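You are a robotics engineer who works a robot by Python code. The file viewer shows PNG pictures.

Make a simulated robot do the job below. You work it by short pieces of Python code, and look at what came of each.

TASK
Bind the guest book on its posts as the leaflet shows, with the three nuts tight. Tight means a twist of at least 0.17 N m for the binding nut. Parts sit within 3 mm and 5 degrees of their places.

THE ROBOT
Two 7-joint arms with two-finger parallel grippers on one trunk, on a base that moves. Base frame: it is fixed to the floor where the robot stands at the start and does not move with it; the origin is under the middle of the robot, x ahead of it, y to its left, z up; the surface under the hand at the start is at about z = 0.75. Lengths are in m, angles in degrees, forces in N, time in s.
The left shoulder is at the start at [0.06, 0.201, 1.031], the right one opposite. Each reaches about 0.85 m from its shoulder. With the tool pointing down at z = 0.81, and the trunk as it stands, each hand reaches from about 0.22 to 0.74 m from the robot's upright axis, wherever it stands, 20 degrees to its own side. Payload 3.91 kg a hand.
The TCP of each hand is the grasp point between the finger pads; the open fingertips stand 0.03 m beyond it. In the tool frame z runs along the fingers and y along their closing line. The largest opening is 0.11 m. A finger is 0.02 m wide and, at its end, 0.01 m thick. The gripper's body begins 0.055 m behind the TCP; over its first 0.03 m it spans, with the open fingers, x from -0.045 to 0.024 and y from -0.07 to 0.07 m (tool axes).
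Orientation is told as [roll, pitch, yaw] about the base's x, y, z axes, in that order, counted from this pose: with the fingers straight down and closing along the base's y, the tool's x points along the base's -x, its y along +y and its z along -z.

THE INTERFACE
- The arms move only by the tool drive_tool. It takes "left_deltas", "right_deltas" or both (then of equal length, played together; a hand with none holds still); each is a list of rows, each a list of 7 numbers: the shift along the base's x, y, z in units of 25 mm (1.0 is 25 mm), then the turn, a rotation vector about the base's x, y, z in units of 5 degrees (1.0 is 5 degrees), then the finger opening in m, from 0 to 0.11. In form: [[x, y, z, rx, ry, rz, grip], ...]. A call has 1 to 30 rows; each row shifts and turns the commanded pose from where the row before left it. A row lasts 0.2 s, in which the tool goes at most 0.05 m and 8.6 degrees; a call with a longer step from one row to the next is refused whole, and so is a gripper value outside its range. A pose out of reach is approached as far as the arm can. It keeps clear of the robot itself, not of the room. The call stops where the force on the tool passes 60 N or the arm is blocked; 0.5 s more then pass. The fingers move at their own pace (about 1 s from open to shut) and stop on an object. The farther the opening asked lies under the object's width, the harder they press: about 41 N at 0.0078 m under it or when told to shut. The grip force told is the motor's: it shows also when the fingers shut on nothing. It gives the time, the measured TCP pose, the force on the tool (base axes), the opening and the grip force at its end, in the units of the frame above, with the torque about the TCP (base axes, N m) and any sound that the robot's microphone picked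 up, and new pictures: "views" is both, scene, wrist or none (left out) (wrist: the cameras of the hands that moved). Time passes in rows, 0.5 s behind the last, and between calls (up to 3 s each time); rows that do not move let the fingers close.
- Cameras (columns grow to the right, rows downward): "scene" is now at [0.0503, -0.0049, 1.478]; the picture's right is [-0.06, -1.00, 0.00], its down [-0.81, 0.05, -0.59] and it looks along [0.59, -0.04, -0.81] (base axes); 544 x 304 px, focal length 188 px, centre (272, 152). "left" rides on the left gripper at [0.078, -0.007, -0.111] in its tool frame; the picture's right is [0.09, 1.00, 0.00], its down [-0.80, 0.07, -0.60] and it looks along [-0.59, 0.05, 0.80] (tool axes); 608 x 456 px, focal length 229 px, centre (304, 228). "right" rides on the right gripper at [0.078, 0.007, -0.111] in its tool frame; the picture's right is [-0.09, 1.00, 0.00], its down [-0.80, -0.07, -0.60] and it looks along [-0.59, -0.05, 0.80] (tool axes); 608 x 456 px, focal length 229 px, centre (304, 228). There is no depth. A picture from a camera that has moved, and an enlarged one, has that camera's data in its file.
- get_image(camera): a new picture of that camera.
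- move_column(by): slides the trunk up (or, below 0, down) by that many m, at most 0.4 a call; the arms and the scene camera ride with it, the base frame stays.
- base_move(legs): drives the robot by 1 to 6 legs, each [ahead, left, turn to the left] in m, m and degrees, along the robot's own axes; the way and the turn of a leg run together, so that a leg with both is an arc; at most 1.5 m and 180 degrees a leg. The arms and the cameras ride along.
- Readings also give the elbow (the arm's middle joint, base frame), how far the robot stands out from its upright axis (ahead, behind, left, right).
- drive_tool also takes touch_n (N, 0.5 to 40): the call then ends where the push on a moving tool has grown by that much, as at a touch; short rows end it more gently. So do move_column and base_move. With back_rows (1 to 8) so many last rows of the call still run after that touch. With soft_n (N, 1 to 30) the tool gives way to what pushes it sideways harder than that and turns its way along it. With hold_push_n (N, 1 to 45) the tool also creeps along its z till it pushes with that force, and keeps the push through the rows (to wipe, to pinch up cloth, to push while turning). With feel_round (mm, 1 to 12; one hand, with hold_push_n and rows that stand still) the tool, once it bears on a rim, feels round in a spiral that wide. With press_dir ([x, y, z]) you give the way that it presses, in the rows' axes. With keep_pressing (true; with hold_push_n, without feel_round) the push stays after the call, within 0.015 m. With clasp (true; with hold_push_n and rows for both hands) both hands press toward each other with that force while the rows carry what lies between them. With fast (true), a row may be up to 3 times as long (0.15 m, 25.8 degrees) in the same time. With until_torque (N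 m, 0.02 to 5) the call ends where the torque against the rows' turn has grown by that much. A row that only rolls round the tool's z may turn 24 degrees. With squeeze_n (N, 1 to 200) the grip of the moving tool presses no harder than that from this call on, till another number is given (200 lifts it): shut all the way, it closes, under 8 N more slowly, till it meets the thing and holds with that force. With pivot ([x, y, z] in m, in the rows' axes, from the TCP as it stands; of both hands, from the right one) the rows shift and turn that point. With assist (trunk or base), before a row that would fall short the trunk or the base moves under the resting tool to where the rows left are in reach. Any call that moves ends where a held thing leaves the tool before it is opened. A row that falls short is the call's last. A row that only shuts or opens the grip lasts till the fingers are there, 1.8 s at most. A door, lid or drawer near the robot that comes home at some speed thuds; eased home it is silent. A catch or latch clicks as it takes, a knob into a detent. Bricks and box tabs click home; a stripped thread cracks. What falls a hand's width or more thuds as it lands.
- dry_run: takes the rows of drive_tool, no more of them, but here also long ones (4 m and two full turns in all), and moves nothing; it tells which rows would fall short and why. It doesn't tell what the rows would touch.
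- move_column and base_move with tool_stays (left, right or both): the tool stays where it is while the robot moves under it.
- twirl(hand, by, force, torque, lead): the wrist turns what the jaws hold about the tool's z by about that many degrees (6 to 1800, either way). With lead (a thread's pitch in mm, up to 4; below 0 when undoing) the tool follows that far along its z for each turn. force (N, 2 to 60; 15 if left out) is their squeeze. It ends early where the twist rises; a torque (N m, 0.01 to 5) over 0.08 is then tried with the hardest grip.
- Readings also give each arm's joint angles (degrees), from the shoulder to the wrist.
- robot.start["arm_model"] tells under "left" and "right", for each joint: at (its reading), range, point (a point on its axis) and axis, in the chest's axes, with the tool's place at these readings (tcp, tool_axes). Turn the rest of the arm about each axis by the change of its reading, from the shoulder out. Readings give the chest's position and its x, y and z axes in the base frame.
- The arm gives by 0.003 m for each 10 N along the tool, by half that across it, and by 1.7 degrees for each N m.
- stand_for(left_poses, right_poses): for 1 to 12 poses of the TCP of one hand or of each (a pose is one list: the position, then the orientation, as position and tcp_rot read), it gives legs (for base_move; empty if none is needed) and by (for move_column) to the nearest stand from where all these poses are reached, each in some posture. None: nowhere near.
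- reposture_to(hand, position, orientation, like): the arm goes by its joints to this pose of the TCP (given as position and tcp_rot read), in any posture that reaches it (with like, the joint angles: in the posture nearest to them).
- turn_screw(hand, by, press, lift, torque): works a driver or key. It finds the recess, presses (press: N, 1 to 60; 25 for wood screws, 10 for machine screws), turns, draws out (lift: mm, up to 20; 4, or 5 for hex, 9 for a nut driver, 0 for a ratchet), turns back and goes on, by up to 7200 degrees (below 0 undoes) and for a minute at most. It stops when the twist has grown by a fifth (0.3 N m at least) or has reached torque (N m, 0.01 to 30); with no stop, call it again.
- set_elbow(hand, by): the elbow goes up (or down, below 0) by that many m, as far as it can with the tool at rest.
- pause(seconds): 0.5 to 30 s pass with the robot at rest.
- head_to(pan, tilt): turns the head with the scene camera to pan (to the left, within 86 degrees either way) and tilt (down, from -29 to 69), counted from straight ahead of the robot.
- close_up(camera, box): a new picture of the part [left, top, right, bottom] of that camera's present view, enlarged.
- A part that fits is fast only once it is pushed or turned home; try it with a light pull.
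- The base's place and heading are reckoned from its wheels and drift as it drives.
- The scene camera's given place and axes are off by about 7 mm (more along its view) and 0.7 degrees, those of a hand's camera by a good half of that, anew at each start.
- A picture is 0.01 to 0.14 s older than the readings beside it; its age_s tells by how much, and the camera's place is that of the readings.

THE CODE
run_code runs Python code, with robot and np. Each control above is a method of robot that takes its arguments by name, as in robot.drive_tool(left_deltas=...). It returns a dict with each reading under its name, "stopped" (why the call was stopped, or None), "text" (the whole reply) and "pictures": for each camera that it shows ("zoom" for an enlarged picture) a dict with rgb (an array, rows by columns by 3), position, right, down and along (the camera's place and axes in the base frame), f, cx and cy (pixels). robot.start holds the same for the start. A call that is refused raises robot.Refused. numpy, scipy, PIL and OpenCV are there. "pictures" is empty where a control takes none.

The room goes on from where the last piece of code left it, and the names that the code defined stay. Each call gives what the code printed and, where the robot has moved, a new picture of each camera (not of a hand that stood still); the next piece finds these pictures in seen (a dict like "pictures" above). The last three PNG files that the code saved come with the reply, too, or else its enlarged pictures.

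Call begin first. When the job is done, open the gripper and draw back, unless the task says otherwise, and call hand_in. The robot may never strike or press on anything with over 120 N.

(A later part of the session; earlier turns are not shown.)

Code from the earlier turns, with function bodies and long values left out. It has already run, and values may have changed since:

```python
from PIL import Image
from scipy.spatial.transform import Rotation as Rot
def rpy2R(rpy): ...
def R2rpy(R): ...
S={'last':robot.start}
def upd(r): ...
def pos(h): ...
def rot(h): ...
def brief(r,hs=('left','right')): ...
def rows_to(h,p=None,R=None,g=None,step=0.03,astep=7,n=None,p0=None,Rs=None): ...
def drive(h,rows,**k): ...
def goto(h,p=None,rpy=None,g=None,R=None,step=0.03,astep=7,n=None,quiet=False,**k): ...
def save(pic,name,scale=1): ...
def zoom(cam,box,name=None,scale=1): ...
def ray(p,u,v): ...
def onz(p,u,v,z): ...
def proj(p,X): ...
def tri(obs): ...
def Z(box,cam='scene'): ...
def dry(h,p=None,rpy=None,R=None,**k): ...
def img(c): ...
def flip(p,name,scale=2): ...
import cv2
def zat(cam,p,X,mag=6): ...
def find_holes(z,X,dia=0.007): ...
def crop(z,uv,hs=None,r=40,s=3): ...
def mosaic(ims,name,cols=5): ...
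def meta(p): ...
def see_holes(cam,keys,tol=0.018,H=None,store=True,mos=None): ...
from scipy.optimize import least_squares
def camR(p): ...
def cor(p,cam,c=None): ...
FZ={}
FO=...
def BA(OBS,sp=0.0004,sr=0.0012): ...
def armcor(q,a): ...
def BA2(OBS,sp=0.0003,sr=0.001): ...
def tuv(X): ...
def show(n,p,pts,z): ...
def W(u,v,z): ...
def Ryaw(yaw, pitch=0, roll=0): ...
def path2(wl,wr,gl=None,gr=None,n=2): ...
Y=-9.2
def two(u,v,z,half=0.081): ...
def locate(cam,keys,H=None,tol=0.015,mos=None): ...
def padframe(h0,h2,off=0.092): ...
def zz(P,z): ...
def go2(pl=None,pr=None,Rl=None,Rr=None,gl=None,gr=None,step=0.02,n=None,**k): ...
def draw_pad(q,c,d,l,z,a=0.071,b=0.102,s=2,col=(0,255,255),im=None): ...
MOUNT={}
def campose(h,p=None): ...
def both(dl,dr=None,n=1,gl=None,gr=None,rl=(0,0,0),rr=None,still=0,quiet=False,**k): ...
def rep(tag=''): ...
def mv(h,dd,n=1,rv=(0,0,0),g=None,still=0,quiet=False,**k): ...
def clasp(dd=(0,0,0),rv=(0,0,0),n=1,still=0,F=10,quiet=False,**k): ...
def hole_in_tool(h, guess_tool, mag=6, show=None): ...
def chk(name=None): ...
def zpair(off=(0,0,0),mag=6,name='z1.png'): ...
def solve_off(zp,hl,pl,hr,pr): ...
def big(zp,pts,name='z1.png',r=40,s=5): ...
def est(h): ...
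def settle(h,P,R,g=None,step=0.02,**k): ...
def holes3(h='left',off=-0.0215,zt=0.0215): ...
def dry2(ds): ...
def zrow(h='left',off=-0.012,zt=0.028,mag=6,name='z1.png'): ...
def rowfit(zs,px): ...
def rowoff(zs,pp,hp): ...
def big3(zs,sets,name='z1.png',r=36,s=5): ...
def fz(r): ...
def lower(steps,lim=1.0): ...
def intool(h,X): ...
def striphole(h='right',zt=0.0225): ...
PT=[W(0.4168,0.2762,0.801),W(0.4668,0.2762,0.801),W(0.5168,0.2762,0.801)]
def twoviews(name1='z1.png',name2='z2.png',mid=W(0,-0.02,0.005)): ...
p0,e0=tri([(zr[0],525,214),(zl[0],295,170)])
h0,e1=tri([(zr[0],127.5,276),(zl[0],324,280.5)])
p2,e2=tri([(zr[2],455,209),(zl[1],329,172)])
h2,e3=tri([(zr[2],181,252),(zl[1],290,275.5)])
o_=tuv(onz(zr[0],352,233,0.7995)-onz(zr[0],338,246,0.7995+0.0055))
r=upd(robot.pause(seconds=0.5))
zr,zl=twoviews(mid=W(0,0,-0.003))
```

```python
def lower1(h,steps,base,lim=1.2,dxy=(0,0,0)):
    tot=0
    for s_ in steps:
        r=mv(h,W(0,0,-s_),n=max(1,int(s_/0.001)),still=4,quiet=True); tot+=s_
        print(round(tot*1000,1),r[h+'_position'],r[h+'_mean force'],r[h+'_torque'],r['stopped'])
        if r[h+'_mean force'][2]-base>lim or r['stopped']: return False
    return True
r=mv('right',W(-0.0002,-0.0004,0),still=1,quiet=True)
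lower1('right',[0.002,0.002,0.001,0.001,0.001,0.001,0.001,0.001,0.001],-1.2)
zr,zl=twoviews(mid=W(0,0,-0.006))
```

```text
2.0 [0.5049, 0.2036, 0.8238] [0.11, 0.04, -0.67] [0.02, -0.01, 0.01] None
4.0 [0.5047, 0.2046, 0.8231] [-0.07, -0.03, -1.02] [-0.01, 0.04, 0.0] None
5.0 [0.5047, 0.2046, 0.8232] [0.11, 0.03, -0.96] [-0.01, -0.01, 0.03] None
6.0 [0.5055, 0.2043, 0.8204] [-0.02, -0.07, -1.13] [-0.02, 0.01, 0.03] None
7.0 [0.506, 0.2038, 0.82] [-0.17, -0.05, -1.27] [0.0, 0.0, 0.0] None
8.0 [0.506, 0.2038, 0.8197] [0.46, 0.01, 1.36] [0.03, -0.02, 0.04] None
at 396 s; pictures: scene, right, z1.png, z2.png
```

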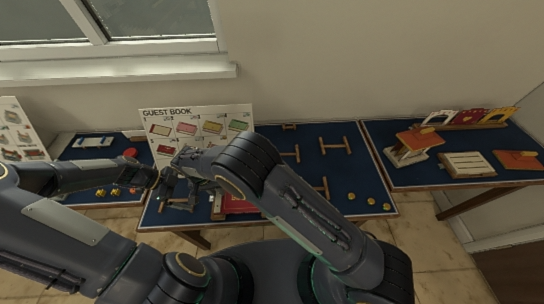

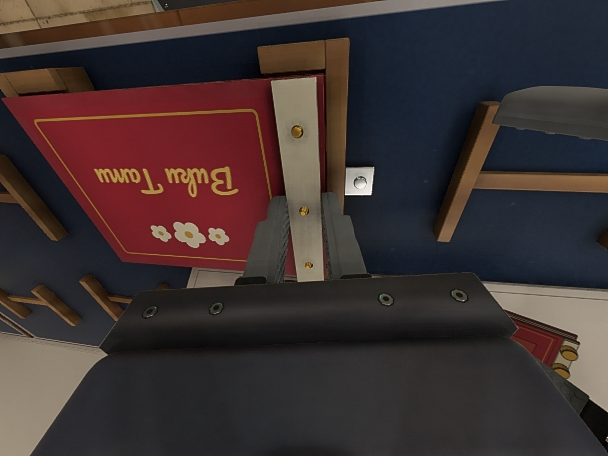

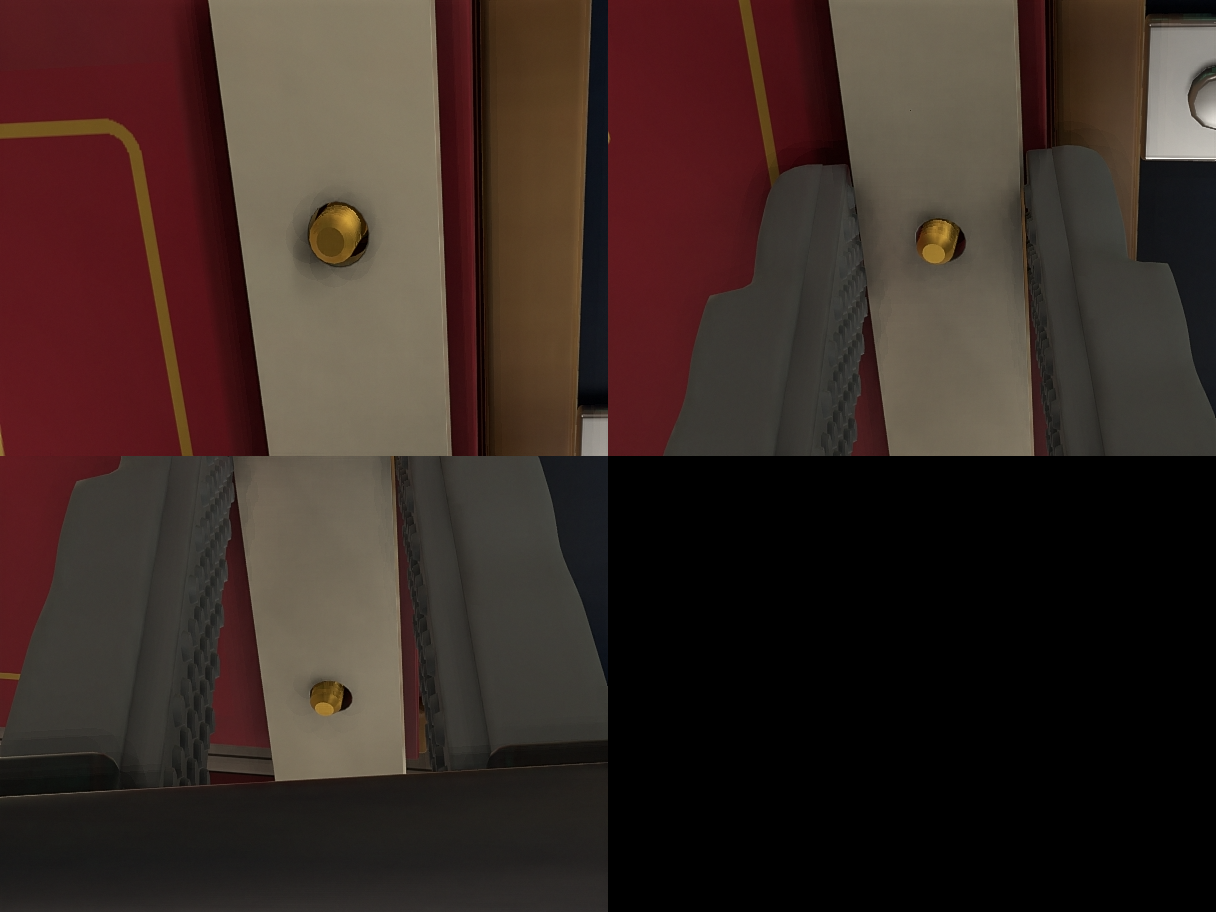

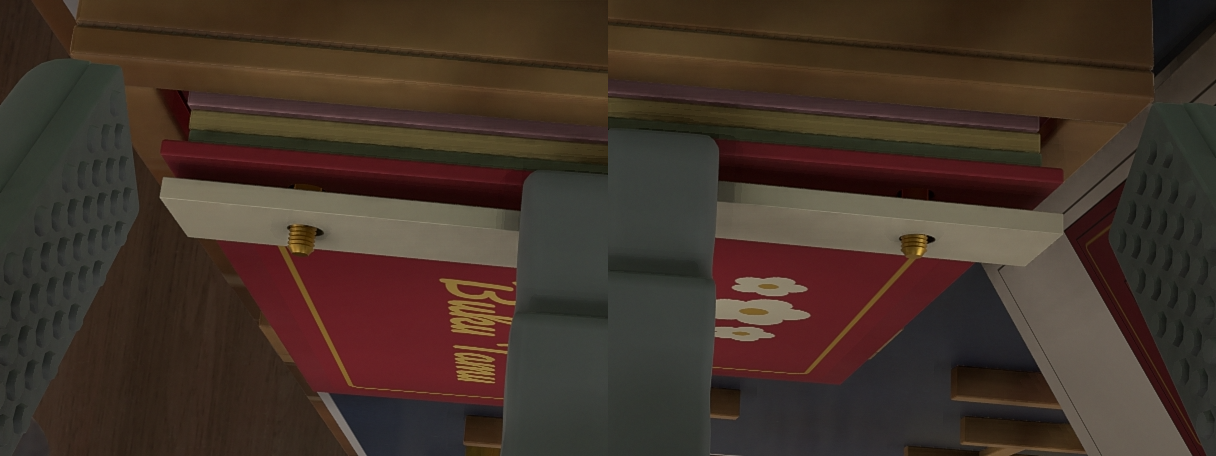

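```python
r=mv('right',W(0,0,0.0008),still=1,quiet=True)
r=mv('right',[0,0,0],g=0.034,still=3)
r=mv('right',W(0,0,0.04),n=8,still=2)
zr,zl=twoviews(mid=W(0,0,-0.006))
```

```text
right p [0.5056, 0.2038, 0.8201] rot [-9.5, 0.3, -8.8] F [-0.4, -0.1, -0.9] T [0.01, -0.01, 0.0] gap 0.0338 gf 0.1
right p [0.5064, 0.2047, 0.8589] rot [-9.4, 0.3, -8.8] F [0.5, -0.2, -0.4] T [0.0, 0.02, -0.02] gap 0.0338 gf 0.0
at 400 s; pictures: scene, right, z1.png, z2.png
```

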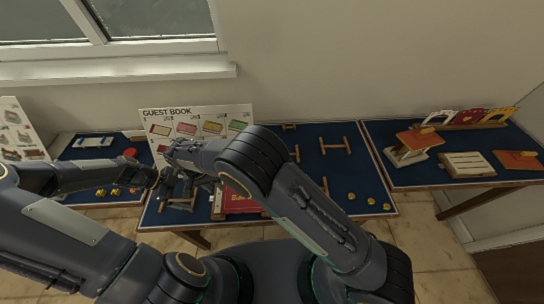

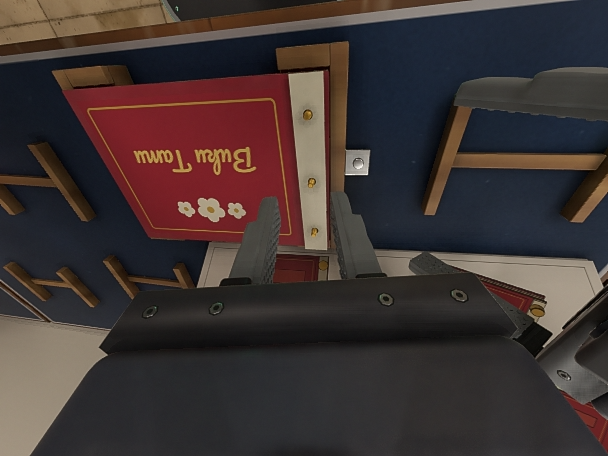

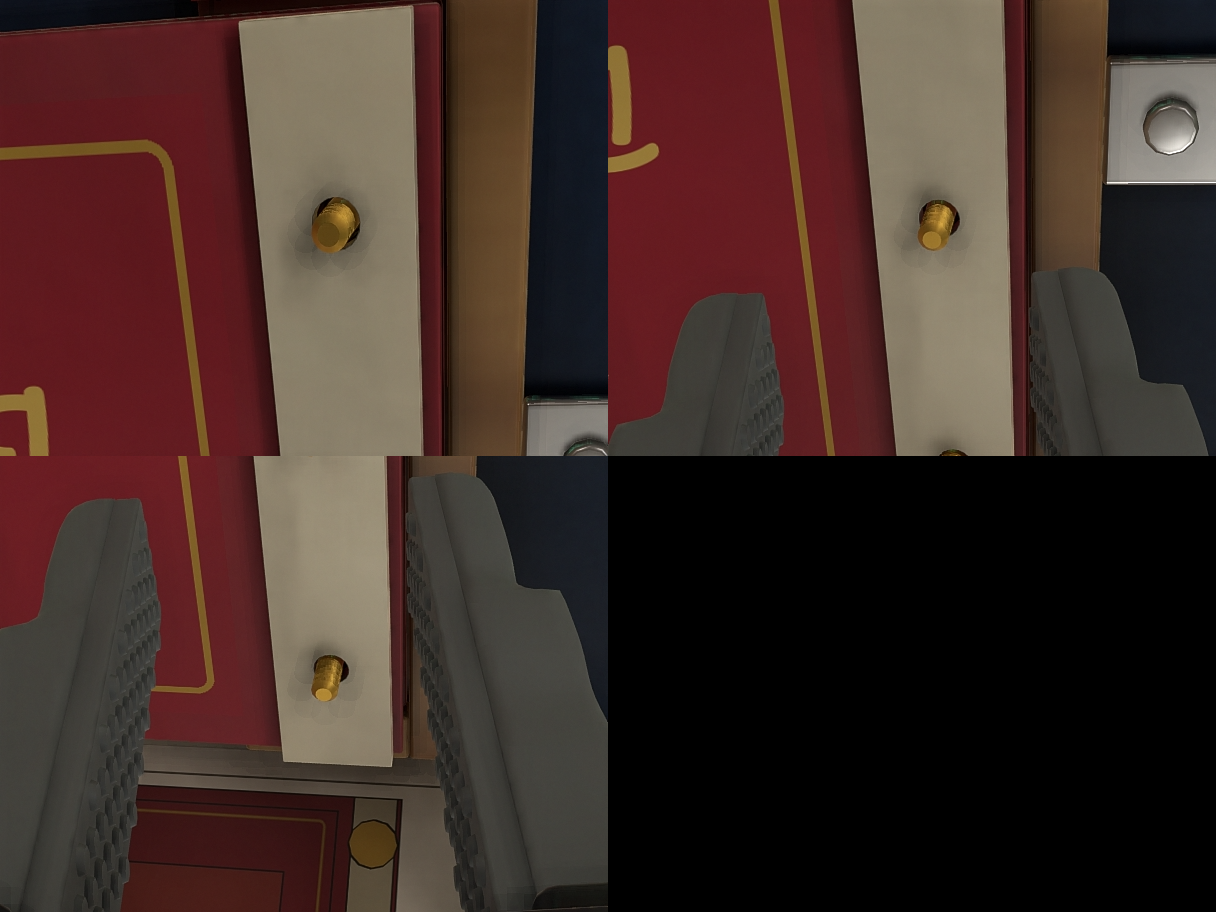

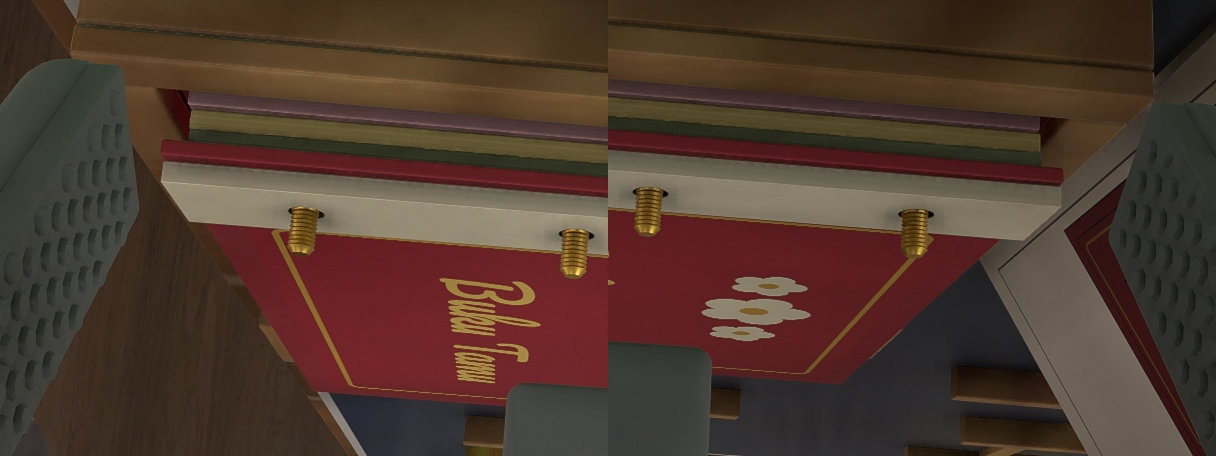

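```python
goto('right',W(0.47,0.15,0.88),R=Ryaw(Y),g=0.05)
r=goto('right',W(0.44,-0.247,0.83),R=Ryaw(Y)); upd(robot.pause(seconds=0.5)); print(r['right_joint angles'])
NU=[W(0.4415,-0.247,0.761),W(0.4148,-0.3171,0.761),W(0.3908,-0.3692,0.761)]
pn=cor(img('right'),'right'); zn=[cor(zat('right',pn,X,5),'right') for X in NU]
mosaic([z['rgb'] for z in zn],'z1.png',2)
```

```text
right p [0.4837, 0.0708, 0.88] rot [0.0, -0.2, -8.8] F [0.0, -0.5, -0.4] T [0.0, 0.0, 0.0] gap 0.0499 gf 0.2
right p [0.3984, -0.3119, 0.832] rot [0.3, -0.2, -9.4] F [-0.1, -0.5, 1.1] T [0.0, -0.01, 0.08] gap 0.0499 gf 0.0
[1.6, 25.4, -23.8, 123.8, -18.8, 25.9, -5.9]
at 405 s; pictures: scene, right, z1.png
```

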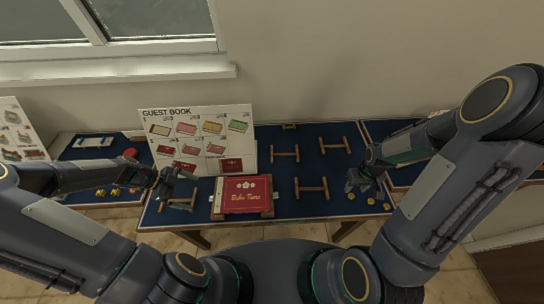

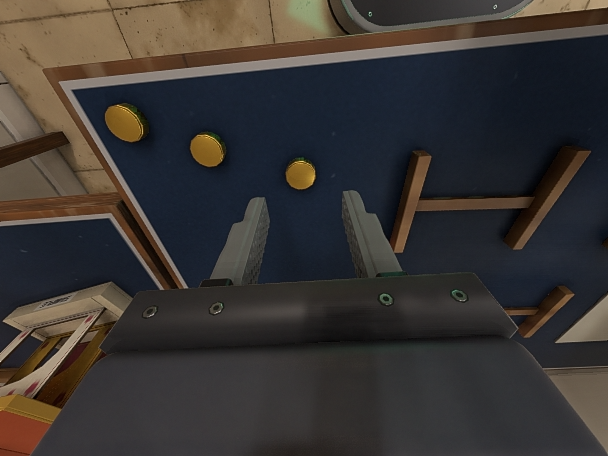

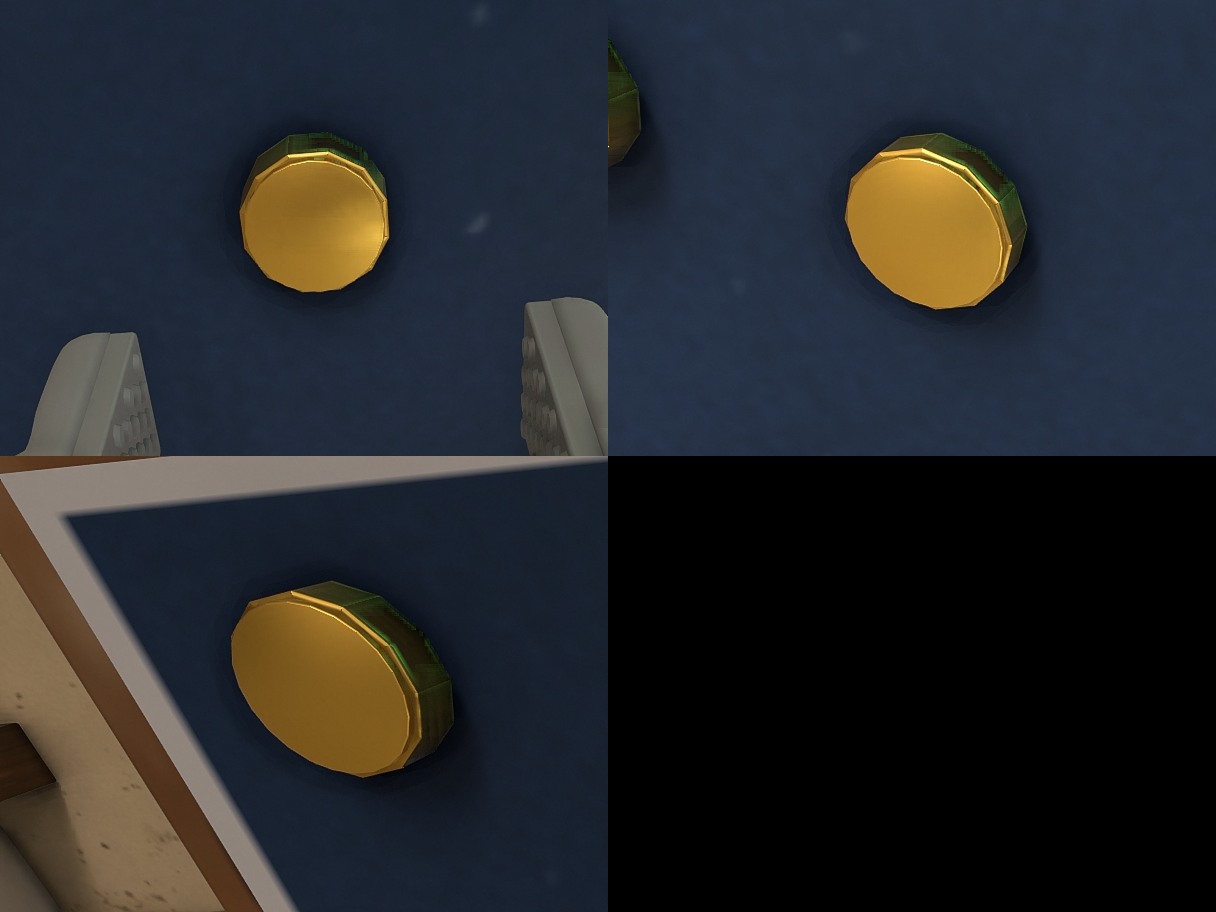

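```python
def fitnut(z,top,bot,X0,zb=0.7495,H=None):
    def verts(x,zv): a=np.radians(x[3]+30*np.arange(12)); return [np.array([x[0]+x[2]*np.cos(t),x[1]+x[2]*np.sin(t),zv]) for t in a]
    def f(x):
        r=[]
        for pts,zv in((top,zb+x[4]),(bot,zb)):
            pv=np.array([proj(z,v) for v in verts(x,zv)])
            for p_ in pts: r+=list(pv[np.argmin(np.linalg.norm(pv-p_,axis=1))]-p_)
        if H: r.append((x[4]-H)/0.0001)
        return r
    c0=np.mean([onz(z,*p_,0.759) for p_ in top],0) if X0 is None else X0
    best=min((least_squares(f,[c0[0],c0[1],0.0125,ph,0.009],x_scale=[.001,.001,.001,5,.001]) for ph in(0,10,20)),key=lambda s:s.cost)
    x=best.x; print('centre',tuv([x[0],x[1],0])[:2],'R',round(x[2],4),'vertex phase',round(x[3]%30,1),'H',round(x[4],4),'rms',round(np.sqrt(np.mean(np.square(best.fun))),2)); return x
n0=fitnut(zn[0],[(287,154),(326,151),(360,167),(383,199),(389,237),(245,248),(240,214),(255,176)],[(289,135),(327,132)],onz(zn[0],314,221,0.759))
n1=fitnut(zn[1],[(276,152),(315,149),(358,167),(390,203),(404,246),(396,283),(368,306),(327,309),(238,214),(245,176)],[(292,136),(332,133),(405,185),(419,228)],onz(zn[1],320,229,0.759))
n2=fitnut(zn[2],[(249,146),(292,136),(344,153),(392,194),(420,248),(421,291),(403,312),(363,321)],[(332,125),(382,142),(450,224),(453,266)],onz(zn[2],325,228,0.759))
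```

```text
centre [ 0.442  -0.2458] R 0.0123 vertex phase 6.2 H 0.0091 rms 1.2
centre [ 0.4161 -0.316 ] R 0.0125 vertex phase 5.8 H 0.0082 rms 1.32
centre [ 0.3923 -0.3686] R 0.0126 vertex phase 11.7 H 0.0088 rms 2.49
at 405 s; pictures: none, as the robot has not moved
```

```python
mv('left',W(0,0.035,0.0),n=3,quiet=True)
def toolpic(z,h):
    # the (uncorrected) picture z as a camera in tool axes
    q=dict(z); q['position']=MOUNT[h][0].copy(); q['right'],q['down'],q['along']=MOUNT[h][1].T; return cor(q,h)
def around_nut(n,yaw):
    r=settle('right',[n[0],n[1],0.80],Ryaw(yaw),g=0.04)
    r=mv('right',[0,0,-0.015],n=4,quiet=True,touch_n=4)
    r=mv('right',[0,0,-0.010],n=12,touch_n=3.5)
    r=upd(robot.pause(seconds=0.5)); print(r['right_mean force'],est('right')[0][2])
    p=img('right'); zt=toolpic(zat('right',toolpic(p,'right'),np.array([0,0,0.023]),5),'right'); save(zt,'z1.png',2); return zt
zt=around_nut(n0,-8.8)
```

```text
right p [0.3962, -0.3124, 0.8002] rot [0.1, 0.5, -8.9] F [0.4, 0.8, -0.1] T [0.0, -0.02, 0.01] gap 0.0399 gf 0.0
right p [0.3964, -0.3148, 0.7812] rot [0.0, 0.3, -8.9] F [0.9, -0.8, 2.0] T [-0.06, -0.01, -0.01] gap 0.0401 gf 0.7
STOPPED stopped in row 9 (right hand): the force on the tool changed by as much as was asked; the commanded pose now lies on the row's line, as far along as the tool got
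[0.28, -1.1, 1.19] 0.7811263502901862
at 411 s; pictures: scene, right, left, z1.png
```

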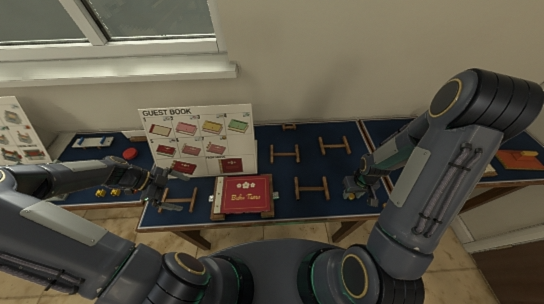

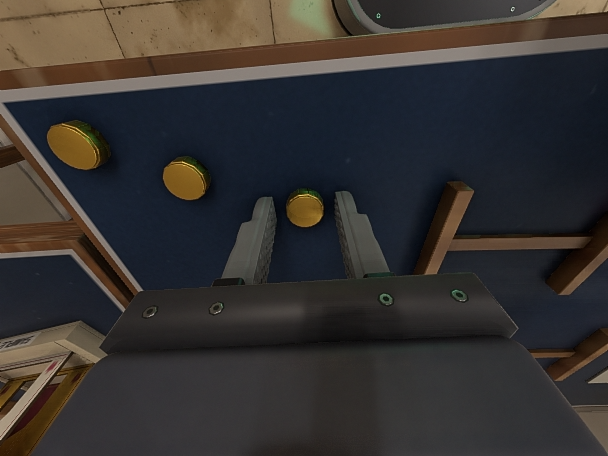

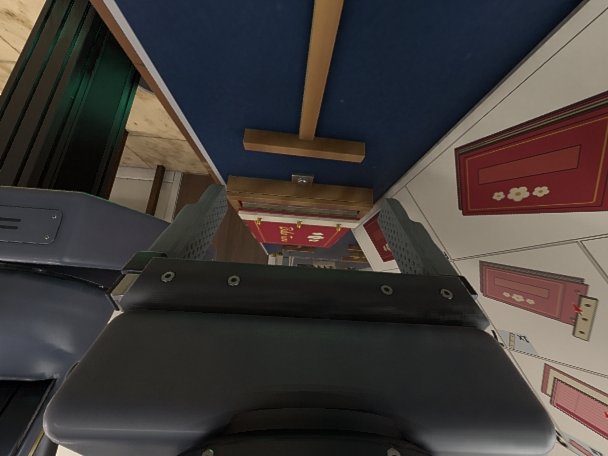

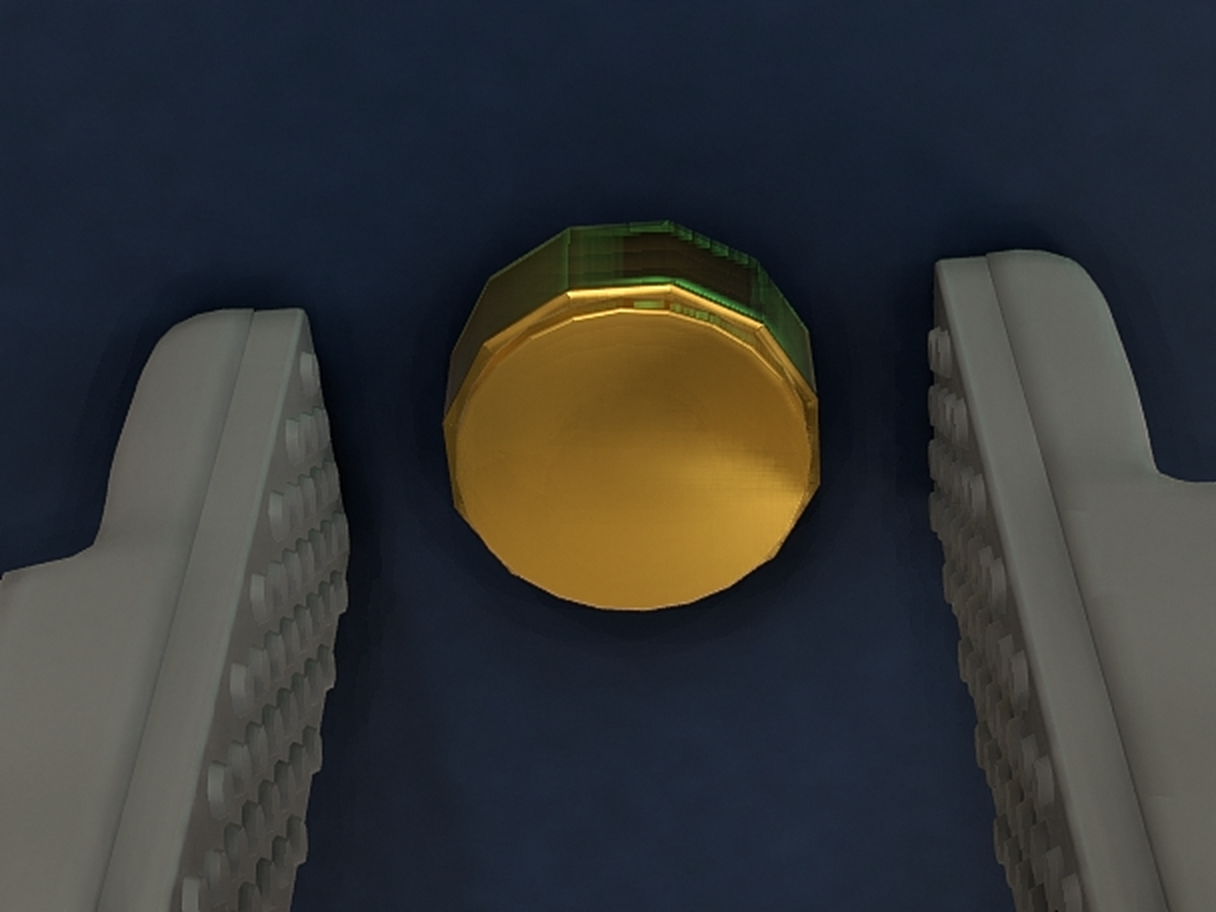

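```python
def fittool(z,top,bot,zb=0.0297,s=2,H=None):
    top=np.array(top)/s; bot=np.array(bot)/s
    def verts(x,zv): a=np.radians(x[3]+30*np.arange(12)); return [np.array([x[0]+x[2]*np.cos(t),x[1]+x[2]*np.sin(t),zv]) for t in a]
    def f(x):
        r=[]
        for pts,zv in((top,zb-x[4]),(bot,zb)):
            pv=np.array([proj(z,v) for v in verts(x,zv)])
            for p_ in pts: r+=list(pv[np.argmin(np.linalg.norm(pv-p_,axis=1))]-p_)
        return r
    c0=np.mean([onz(z,*p_,zb-0.008) for p_ in top],0)
    best=min((least_squares(f,[x0_,0,0.0125,ph,0.008],x_scale=[.001,.001,.001,5,.001]) for ph in(5,15,25) for x0_ in(-0.002,0,0.002)),key=lambda s:s.cost)
    x=best.x; print('centre mm',x[:2]*1000,'R',round(x[2],4),'vertex phase',round(x[3]%30,1),'H',round(x[4],4),'rms',round(np.sqrt(np.mean(np.square(best.fun))),2)); return x
x=fittool(zt,[(567,291),(672,284),(764,323),(817,398),(820,482),(484,344),(444,424),(455,508)],[(568,227),(670,220),(758,261),(809,330),(490,278),(451,358)])
for uv in((303,308),(938,259),(349,540),(930,480)): print(onz(zt,uv[0]/2,uv[1]/2,0.0297)*1000)
```

```text
centre mm [1.1176 1.8877] R 0.0124 vertex phase 15.2 H 0.0086 rms 0.46
[  8.7808 -19.3804  29.7   ]
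[ 8.9228 22.4174 29.7   ]
[ -9.8333 -19.1795  29.7   ]
[-8.1825 21.8477 29.7   ]
at 411 s; pictures: none, as the robot has not moved
```

```python
pts=[]
for h,s,xx,u,v in FO:
    if h=='right':
        X=onz(toolpic(FZ[h,s][0],'right'),u,v,0.0297); pts.append(X); print(s,xx,X*1000)
FC=np.mean(pts,0); print('jaw middle',FC*1000)
def grip_nut(x):
    R=est('right')[1]; dd=R@np.array([x[0]-FC[0],x[1]-FC[1],0]); dd[2]=0; print('shift',dd*1000)
    mv('right',[0,0,0.002],n=2,quiet=True)
    mv('right',dd,n=2,rv=(0,0,-((x[3]%30)-15)),still=2,quiet=True)
    r=mv('right',[0,0,0],g=0.0,squeeze_n=15,still=3)
    r=mv('right',[0,0,0.03],n=5,still=2)
    p=img('right'); zt=toolpic(zat('right',toolpic(p,'right'),np.array([0,0,0.023]),5),'right'); save(zt,'z1.png',2); return zt
zt=grip_nut(x)
```

```text
-1 0.01 [  8.7821 -53.7733  29.7   ]
-1 -0.01 [-10.8219 -54.0585  29.7   ]
1 0.01 [ 8.9491 56.8918 29.7   ]
1 -0.01 [-10.2182  56.8599  29.7   ]
jaw middle [-0.8272  1.48   29.7   ]
shift [-1.858   0.7044  0.    ]
right p [0.3936, -0.3138, 0.7807] rot [-0.1, 0.5, -8.8] F [-0.4, -0.5, -0.2] T [-0.01, 0.04, 0.02] gap 0.0233 gf 12.3
right p [0.3945, -0.3147, 0.8119] rot [-0.1, 0.6, -8.8] F [0.5, -0.5, 0.1] T [0.03, 0.0, -0.04] gap 0.0065 gf 0.1
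STOPPED stopped in row 7 (right hand): the held thing left the tool; the commanded pose is now the measured one
at 417 s; pictures: scene, right, z1.png
```

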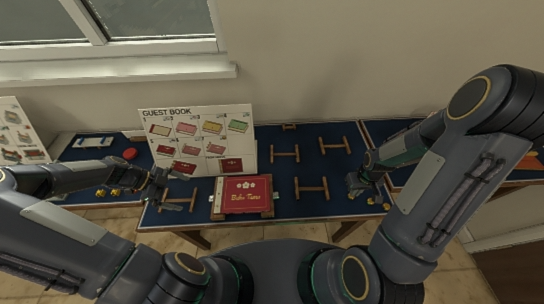

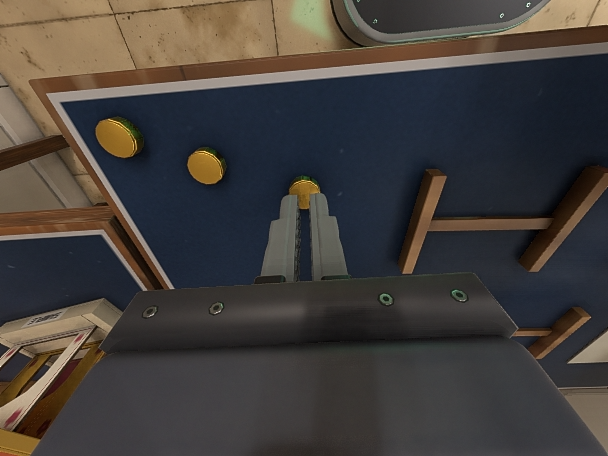

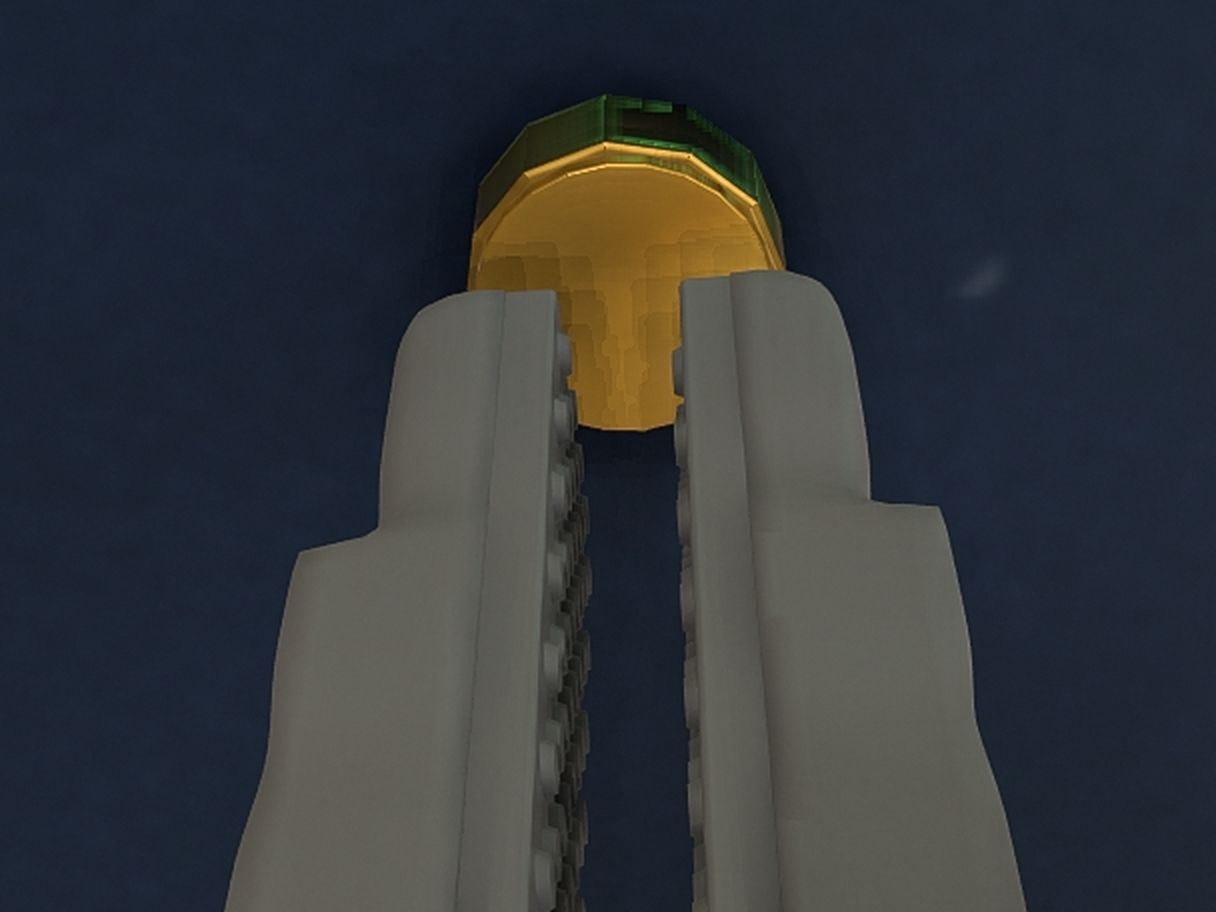

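```python
print([l_ for l_ in S['last']['text'].split('\n') if 'sound' in l_.lower() or 'heard' in l_.lower() or 'thud' in l_.lower()], [k for k in S['last'] if 'sound' in k])
mv('right',[0,0,0],g=0.044,still=1)
r=mv('right',[0,0,-0.025],n=6,quiet=True,touch_n=4)
r=mv('right',[0,0,-0.010],n=12,touch_n=3.5)
r=upd(robot.pause(seconds=0.5)); print(r['right_mean force'],est('right')[0][2])
def nutpic(name='z1.png'):
    p=img('right'); zt=toolpic(zat('right',toolpic(p,'right'),np.array([0,0,0.023]),5),'right'); 
    if name: save(zt,name,2)
    return zt
zt=nutpic()
```

```text
[] []
right p [0.3934, -0.3136, 0.8101] rot [-0.2, 0.5, -8.8] F [-0.4, 0.4, 0.8] T [-0.03, 0.03, 0.01] gap 0.044 gf 0.0
right p [0.3946, -0.3151, 0.7803] rot [-0.2, 0.4, -8.8] F [0.1, -1.5, 1.3] T [0.01, -0.01, -0.07] gap 0.0439 gf 0.1
STOPPED stopped in row 8 (right hand): the force on the tool changed by as much as was asked; the commanded pose now lies on the row's line, as far along as the tool got
[0.35, -1.17, 1.67] 0.7801799257093053
at 423 s; pictures: scene, right, z1.png
```

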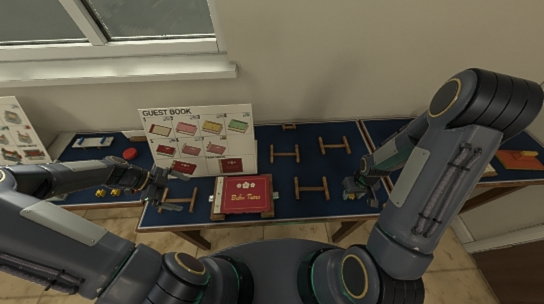

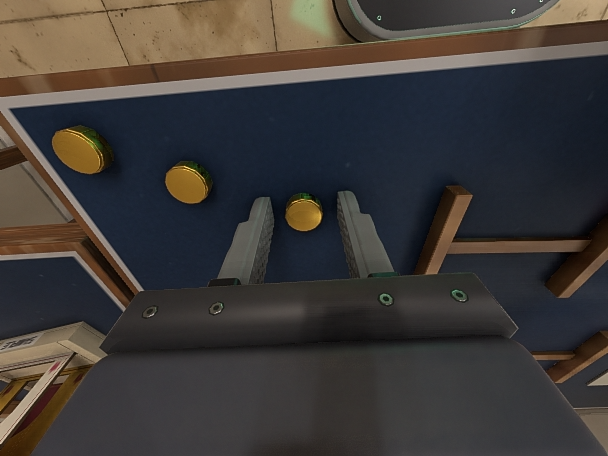

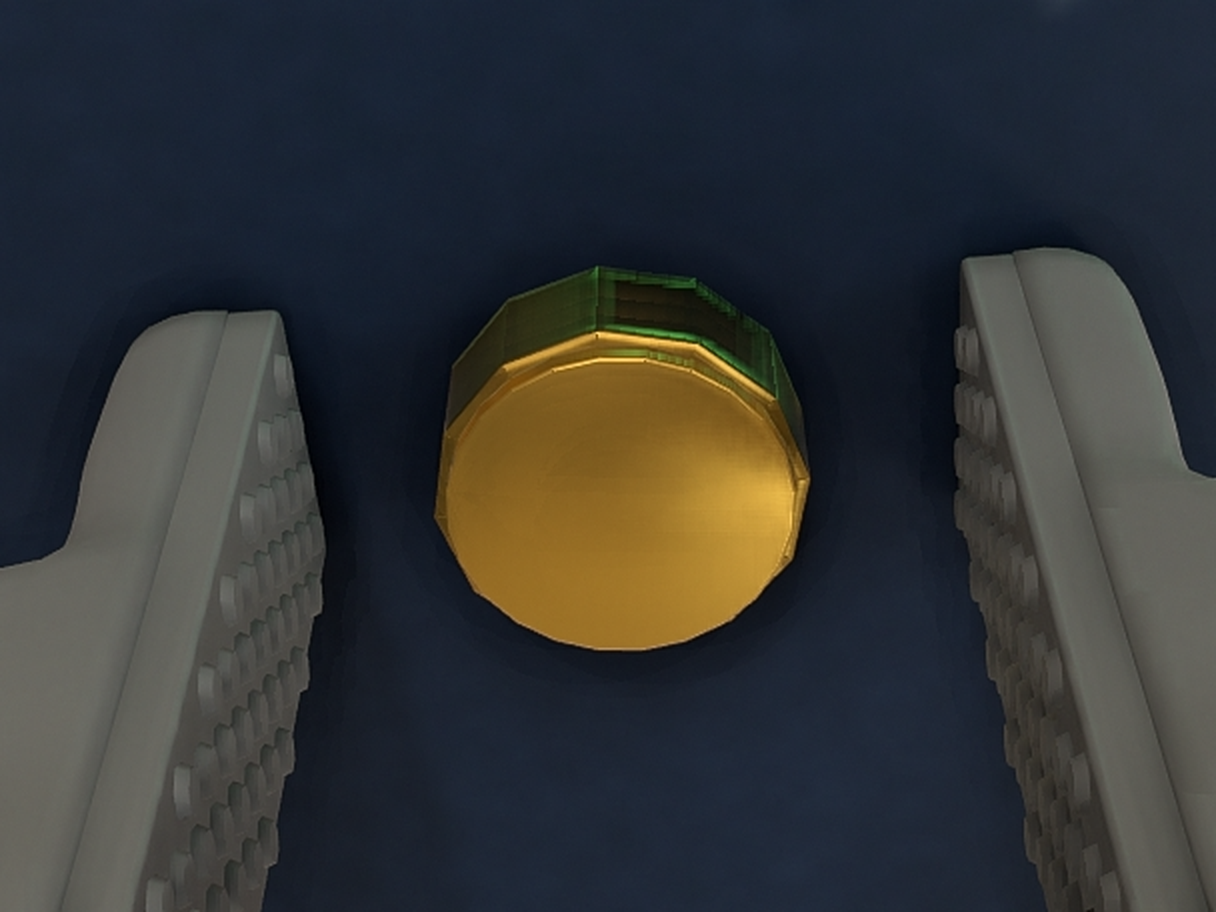

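```python
x=fittool(zt,[(597,334),(698,345),(778,400),(810,479),(795,558),(503,366),(447,434),(436,516)],[(597,266),(695,279),(771,333),(506,301),(453,367)])
R=est('right')[1]; dd=R@np.array([x[0]-FC[0],x[1]-FC[1],0]); dd[2]=0; print('shift',dd*1000)
ph=(x[3]%30)-15
mv('right',[0,0,0.0015],n=2,quiet=True)
mv('right',dd,n=2,rv=(0,0,-ph),still=1,quiet=True)
mv('right',[0,0,-0.0005],still=2)
ims=[nutpic(None)['rgb']]
r=mv('right',[0,0,0],g=0.0,squeeze_n=30,still=3); ims.append(nutpic(None)['rgb'])
r=mv('right',[0,0,0.003],n=3,still=1); ims.append(nutpic(None)['rgb'])
r=upd(robot.pause(seconds=2)); brief(r,('right',)); ims.append(nutpic(None)['rgb'])
mosaic(ims,'z1.png',2)
```

```text
centre mm [-2.2079  0.8458] R 0.0124 vertex phase 27.6 H 0.0087 rms 0.57
shift [ 1.2649 -0.8417  0.    ]
right p [0.3952, -0.316, 0.7822] rot [-0.2, 0.6, -21.4] F [0.1, 0.7, 0.2] T [-0.02, 0.02, -0.02] gap 0.044 gf 0.1
right p [0.395, -0.3157, 0.7822] rot [-0.1, 0.5, -21.4] F [0.3, 0.0, 1.0] T [0.01, -0.03, 0.01] gap 0.0232 gf 23.5
right p [0.3944, -0.3154, 0.7866] rot [-0.1, 0.5, -21.4] F [-0.4, -0.6, -0.1] T [0.02, 0.04, -0.01] gap 0.0232 gf 23.6
right p [0.3942, -0.3156, 0.7863] rot [-0.1, 0.5, -21.4] F [-0.3, -0.7, -0.6] T [-0.02, -0.02, -0.04] gap 0.0232 gf 24.0
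at 431 s; pictures: scene, right, z1.png
```

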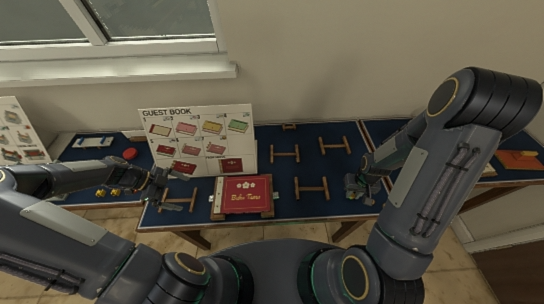

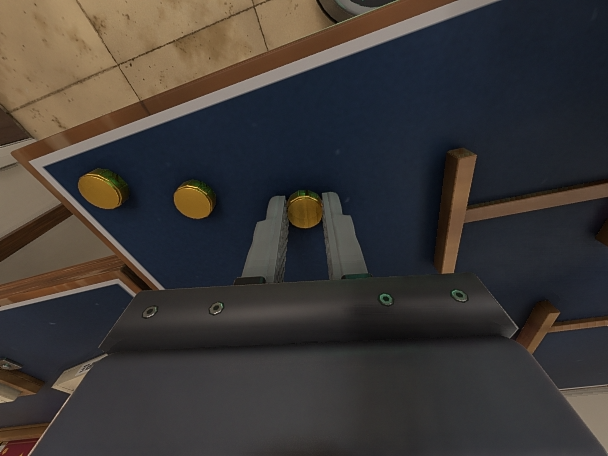

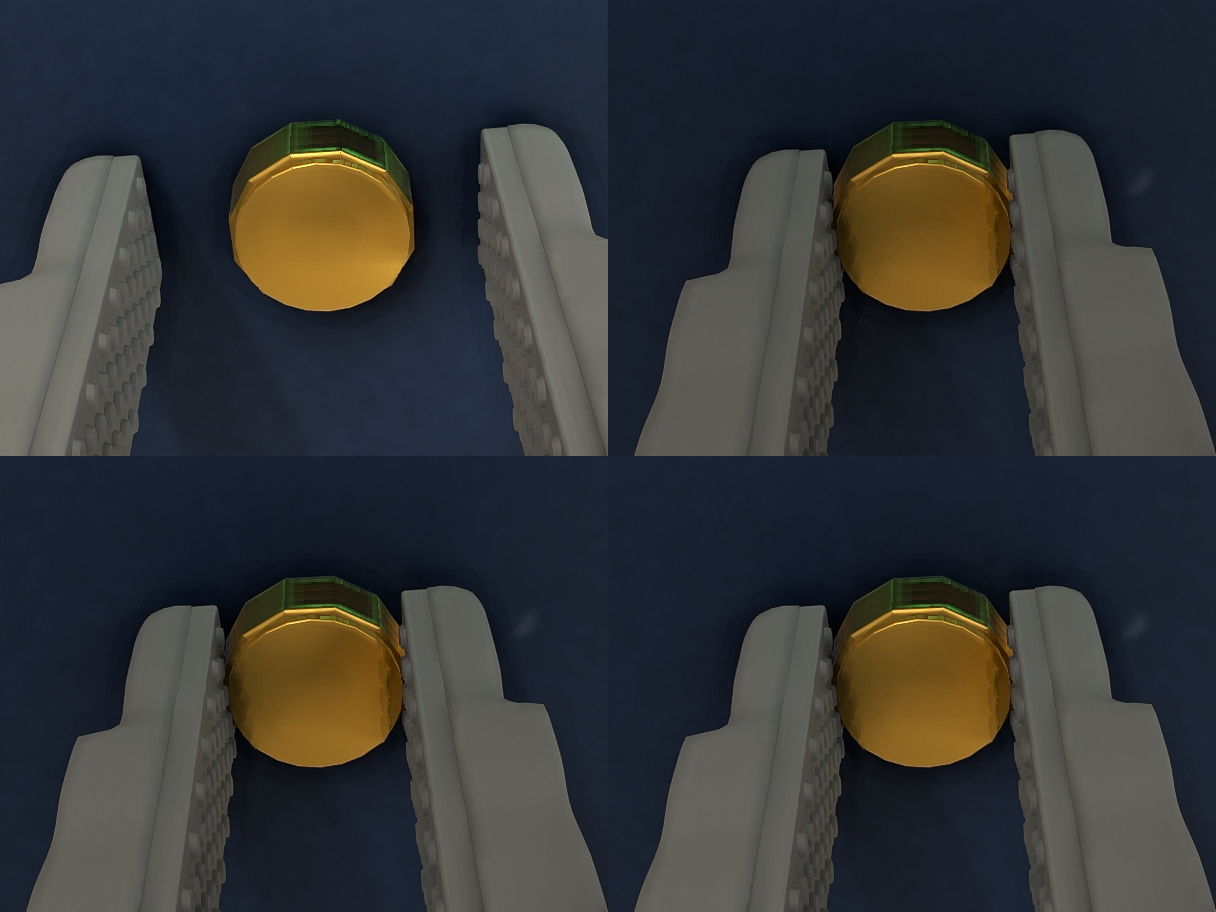

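```python
ref=ims[-1]
def creep():
    a=nutpic(None)['rgb']; g=lambda im:cv2.cvtColor(im[105:200,245:385],cv2.COLOR_RGB2GRAY).astype(np.float32)
    t=g(ref)[25:80,25:115]; m=cv2.matchTemplate(g(a),t,cv2.TM_CCOEFF_NORMED); _,v,_,loc=cv2.minMaxLoc(m); print('nut shift px',loc[0]-25,loc[1]-25,round(v,2),'gap',S['last']['right_finger_gap']); return a
ims=[]
for dz_ in(0.007,0.012,0.02):
    r=mv('right',[0,0,dz_],n=6,still=2); ims.append(creep())
    if r['stopped']: break
mosaic(ims,'z1.png',2)
```

```text
right p [0.3944, -0.3155, 0.7915] rot [-0.1, 0.5, -21.4] F [0.0, 0.2, -0.3] T [0.02, 0.01, 0.01] gap 0.0232 gf 23.9
nut shift px 0 0 1.0 gap 0.0232
right p [0.3958, -0.3149, 0.8055] rot [-0.1, 0.5, -21.4] F [0.1, 0.0, -0.4] T [0.02, -0.04, -0.02] gap 0.0232 gf 23.9
nut shift px 0 0 1.0 gap 0.0232
right p [0.3953, -0.3155, 0.8245] rot [-0.1, 0.5, -21.4] F [0.1, -0.2, -0.9] T [0.01, 0.01, 0.04] gap 0.0232 gf 23.8
nut shift px 0 0 0.98 gap 0.0232
at 436 s; pictures: scene, right, z1.png
```

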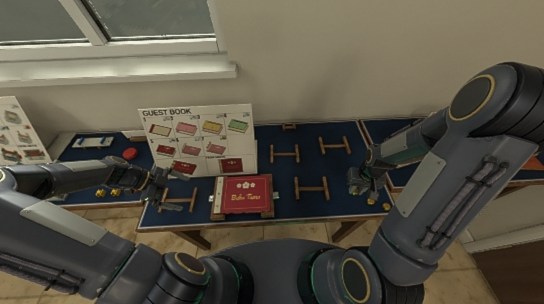

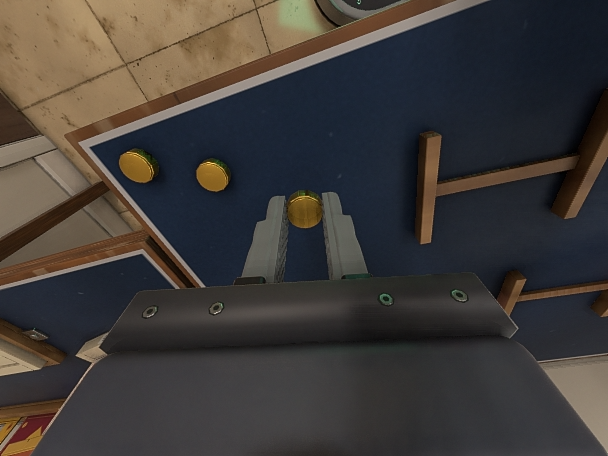

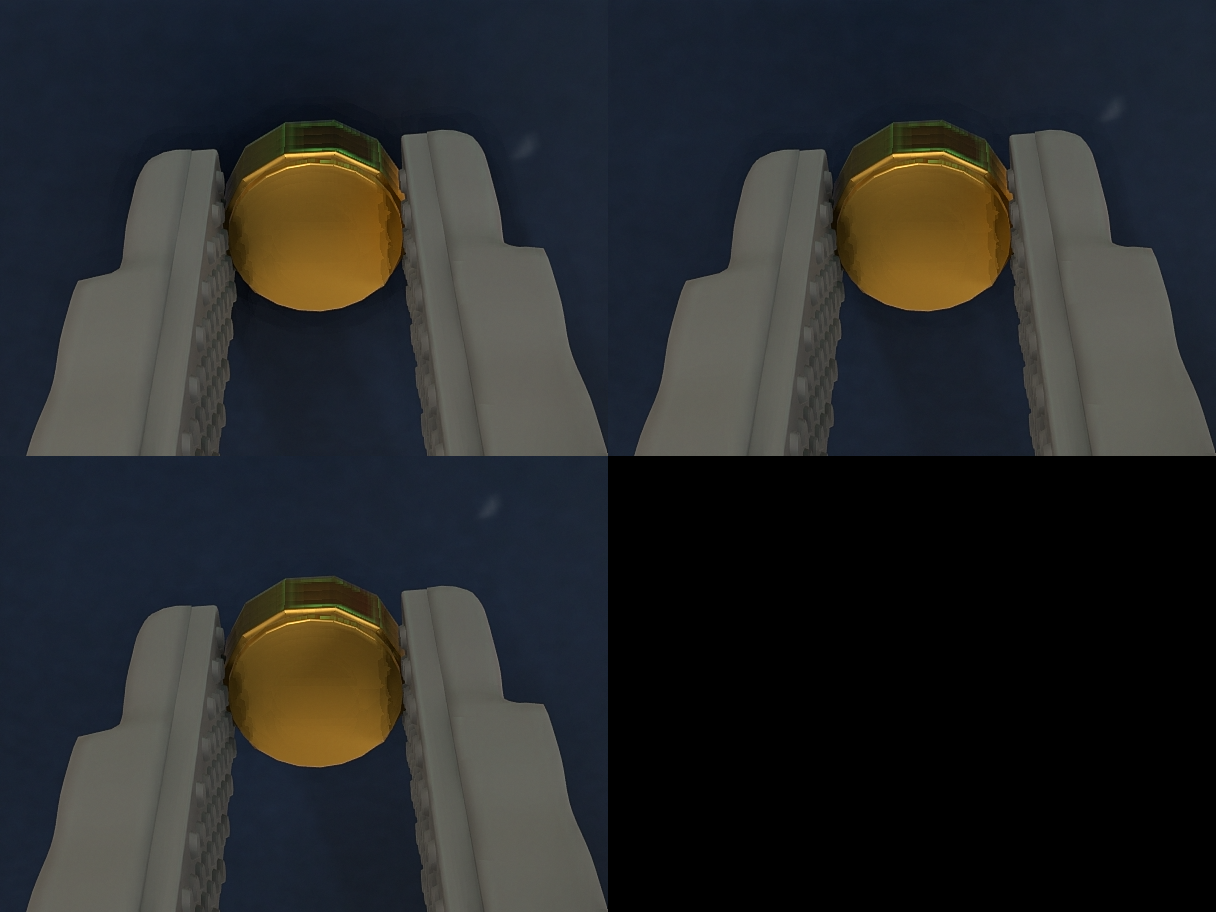

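```python
def carry(u,v,z,yaw,step=0.012):
    P,R=est('right'); y0=R2rpy(R)[2]; dy=(yaw-y0)
    Rt=Ryaw(y0); rv0=Rot.from_matrix(Rt@R.T).as_rotvec(degrees=True)
    dd=W(u,v,z)-P; n=int(min(30,max(2,np.linalg.norm(dd)/step,abs(dy)/7)))
    return mv('right',dd,n=n,rv=(0,0,dy),still=0)
r=mv('right',[0,0,0.02],n=5,quiet=True)
r=carry(0.50,-0.10,0.845,75); creep()
r=carry(0.50,0.05,0.845,170.8); creep(); print(r['right_joint angles'])
r=settle('right',W(0.450,0.2775,0.845),Ryaw(170.8),step=0.01); creep(); print(r['right_joint angles'])
def views(k,name='z1.png'):
    p=img('right'); raw=zat('right',toolpic(p,'right'),np.array([0.008,0,0.028]),4); zr=cor(raw,'right'); zt=toolpic(raw,'right')
    zl=cor(zat('left',cor(img('left'),'left'),PT[k]+[0,0,0.006],6),'left')
    a=cv2.resize(zl['rgb'][128:328,154:454],None,fx=4,fy=4,interpolation=cv2.INTER_CUBIC)
    mosaic([zr['rgb'],zl['rgb']],name,2); Image.fromarray(a).save('z2.png'); return zr,zt,zl
zr,zt,zl=views(1)
```

```text
right p [0.4774, -0.1797, 0.846] rot [0.0, 0.7, 75.1] F [0.4, 0.4, -0.4] T [0.0, 0.02, 0.02] gap 0.0232 gf 23.9
nut shift px -11 -25 0.65 gap 0.0232
right p [0.4991, -0.0297, 0.8429] rot [-0.2, 0.4, 170.6] F [-0.4, -0.1, -0.9] T [0.01, 0.01, 0.01] gap 0.0232 gf 24.2
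nut shift px -1 0 0.82 gap 0.0232
[-9.3, 47.7, 22.2, 108.9, -50.0, 47.3, -112.0]
right p [0.4879, 0.2002, 0.8453] rot [0.2, 0.3, 170.5] F [0.6, 1.2, -0.6] T [-0.02, 0.01, 0.0] gap 0.0232 gf 24.1
nut shift px -1 0 0.66 gap 0.0232
[-36.4, 68.6, 25.9, 81.3, -44.4, 59.2, -97.4]
at 448 s; pictures: scene, right, z1.png, z2.png
```

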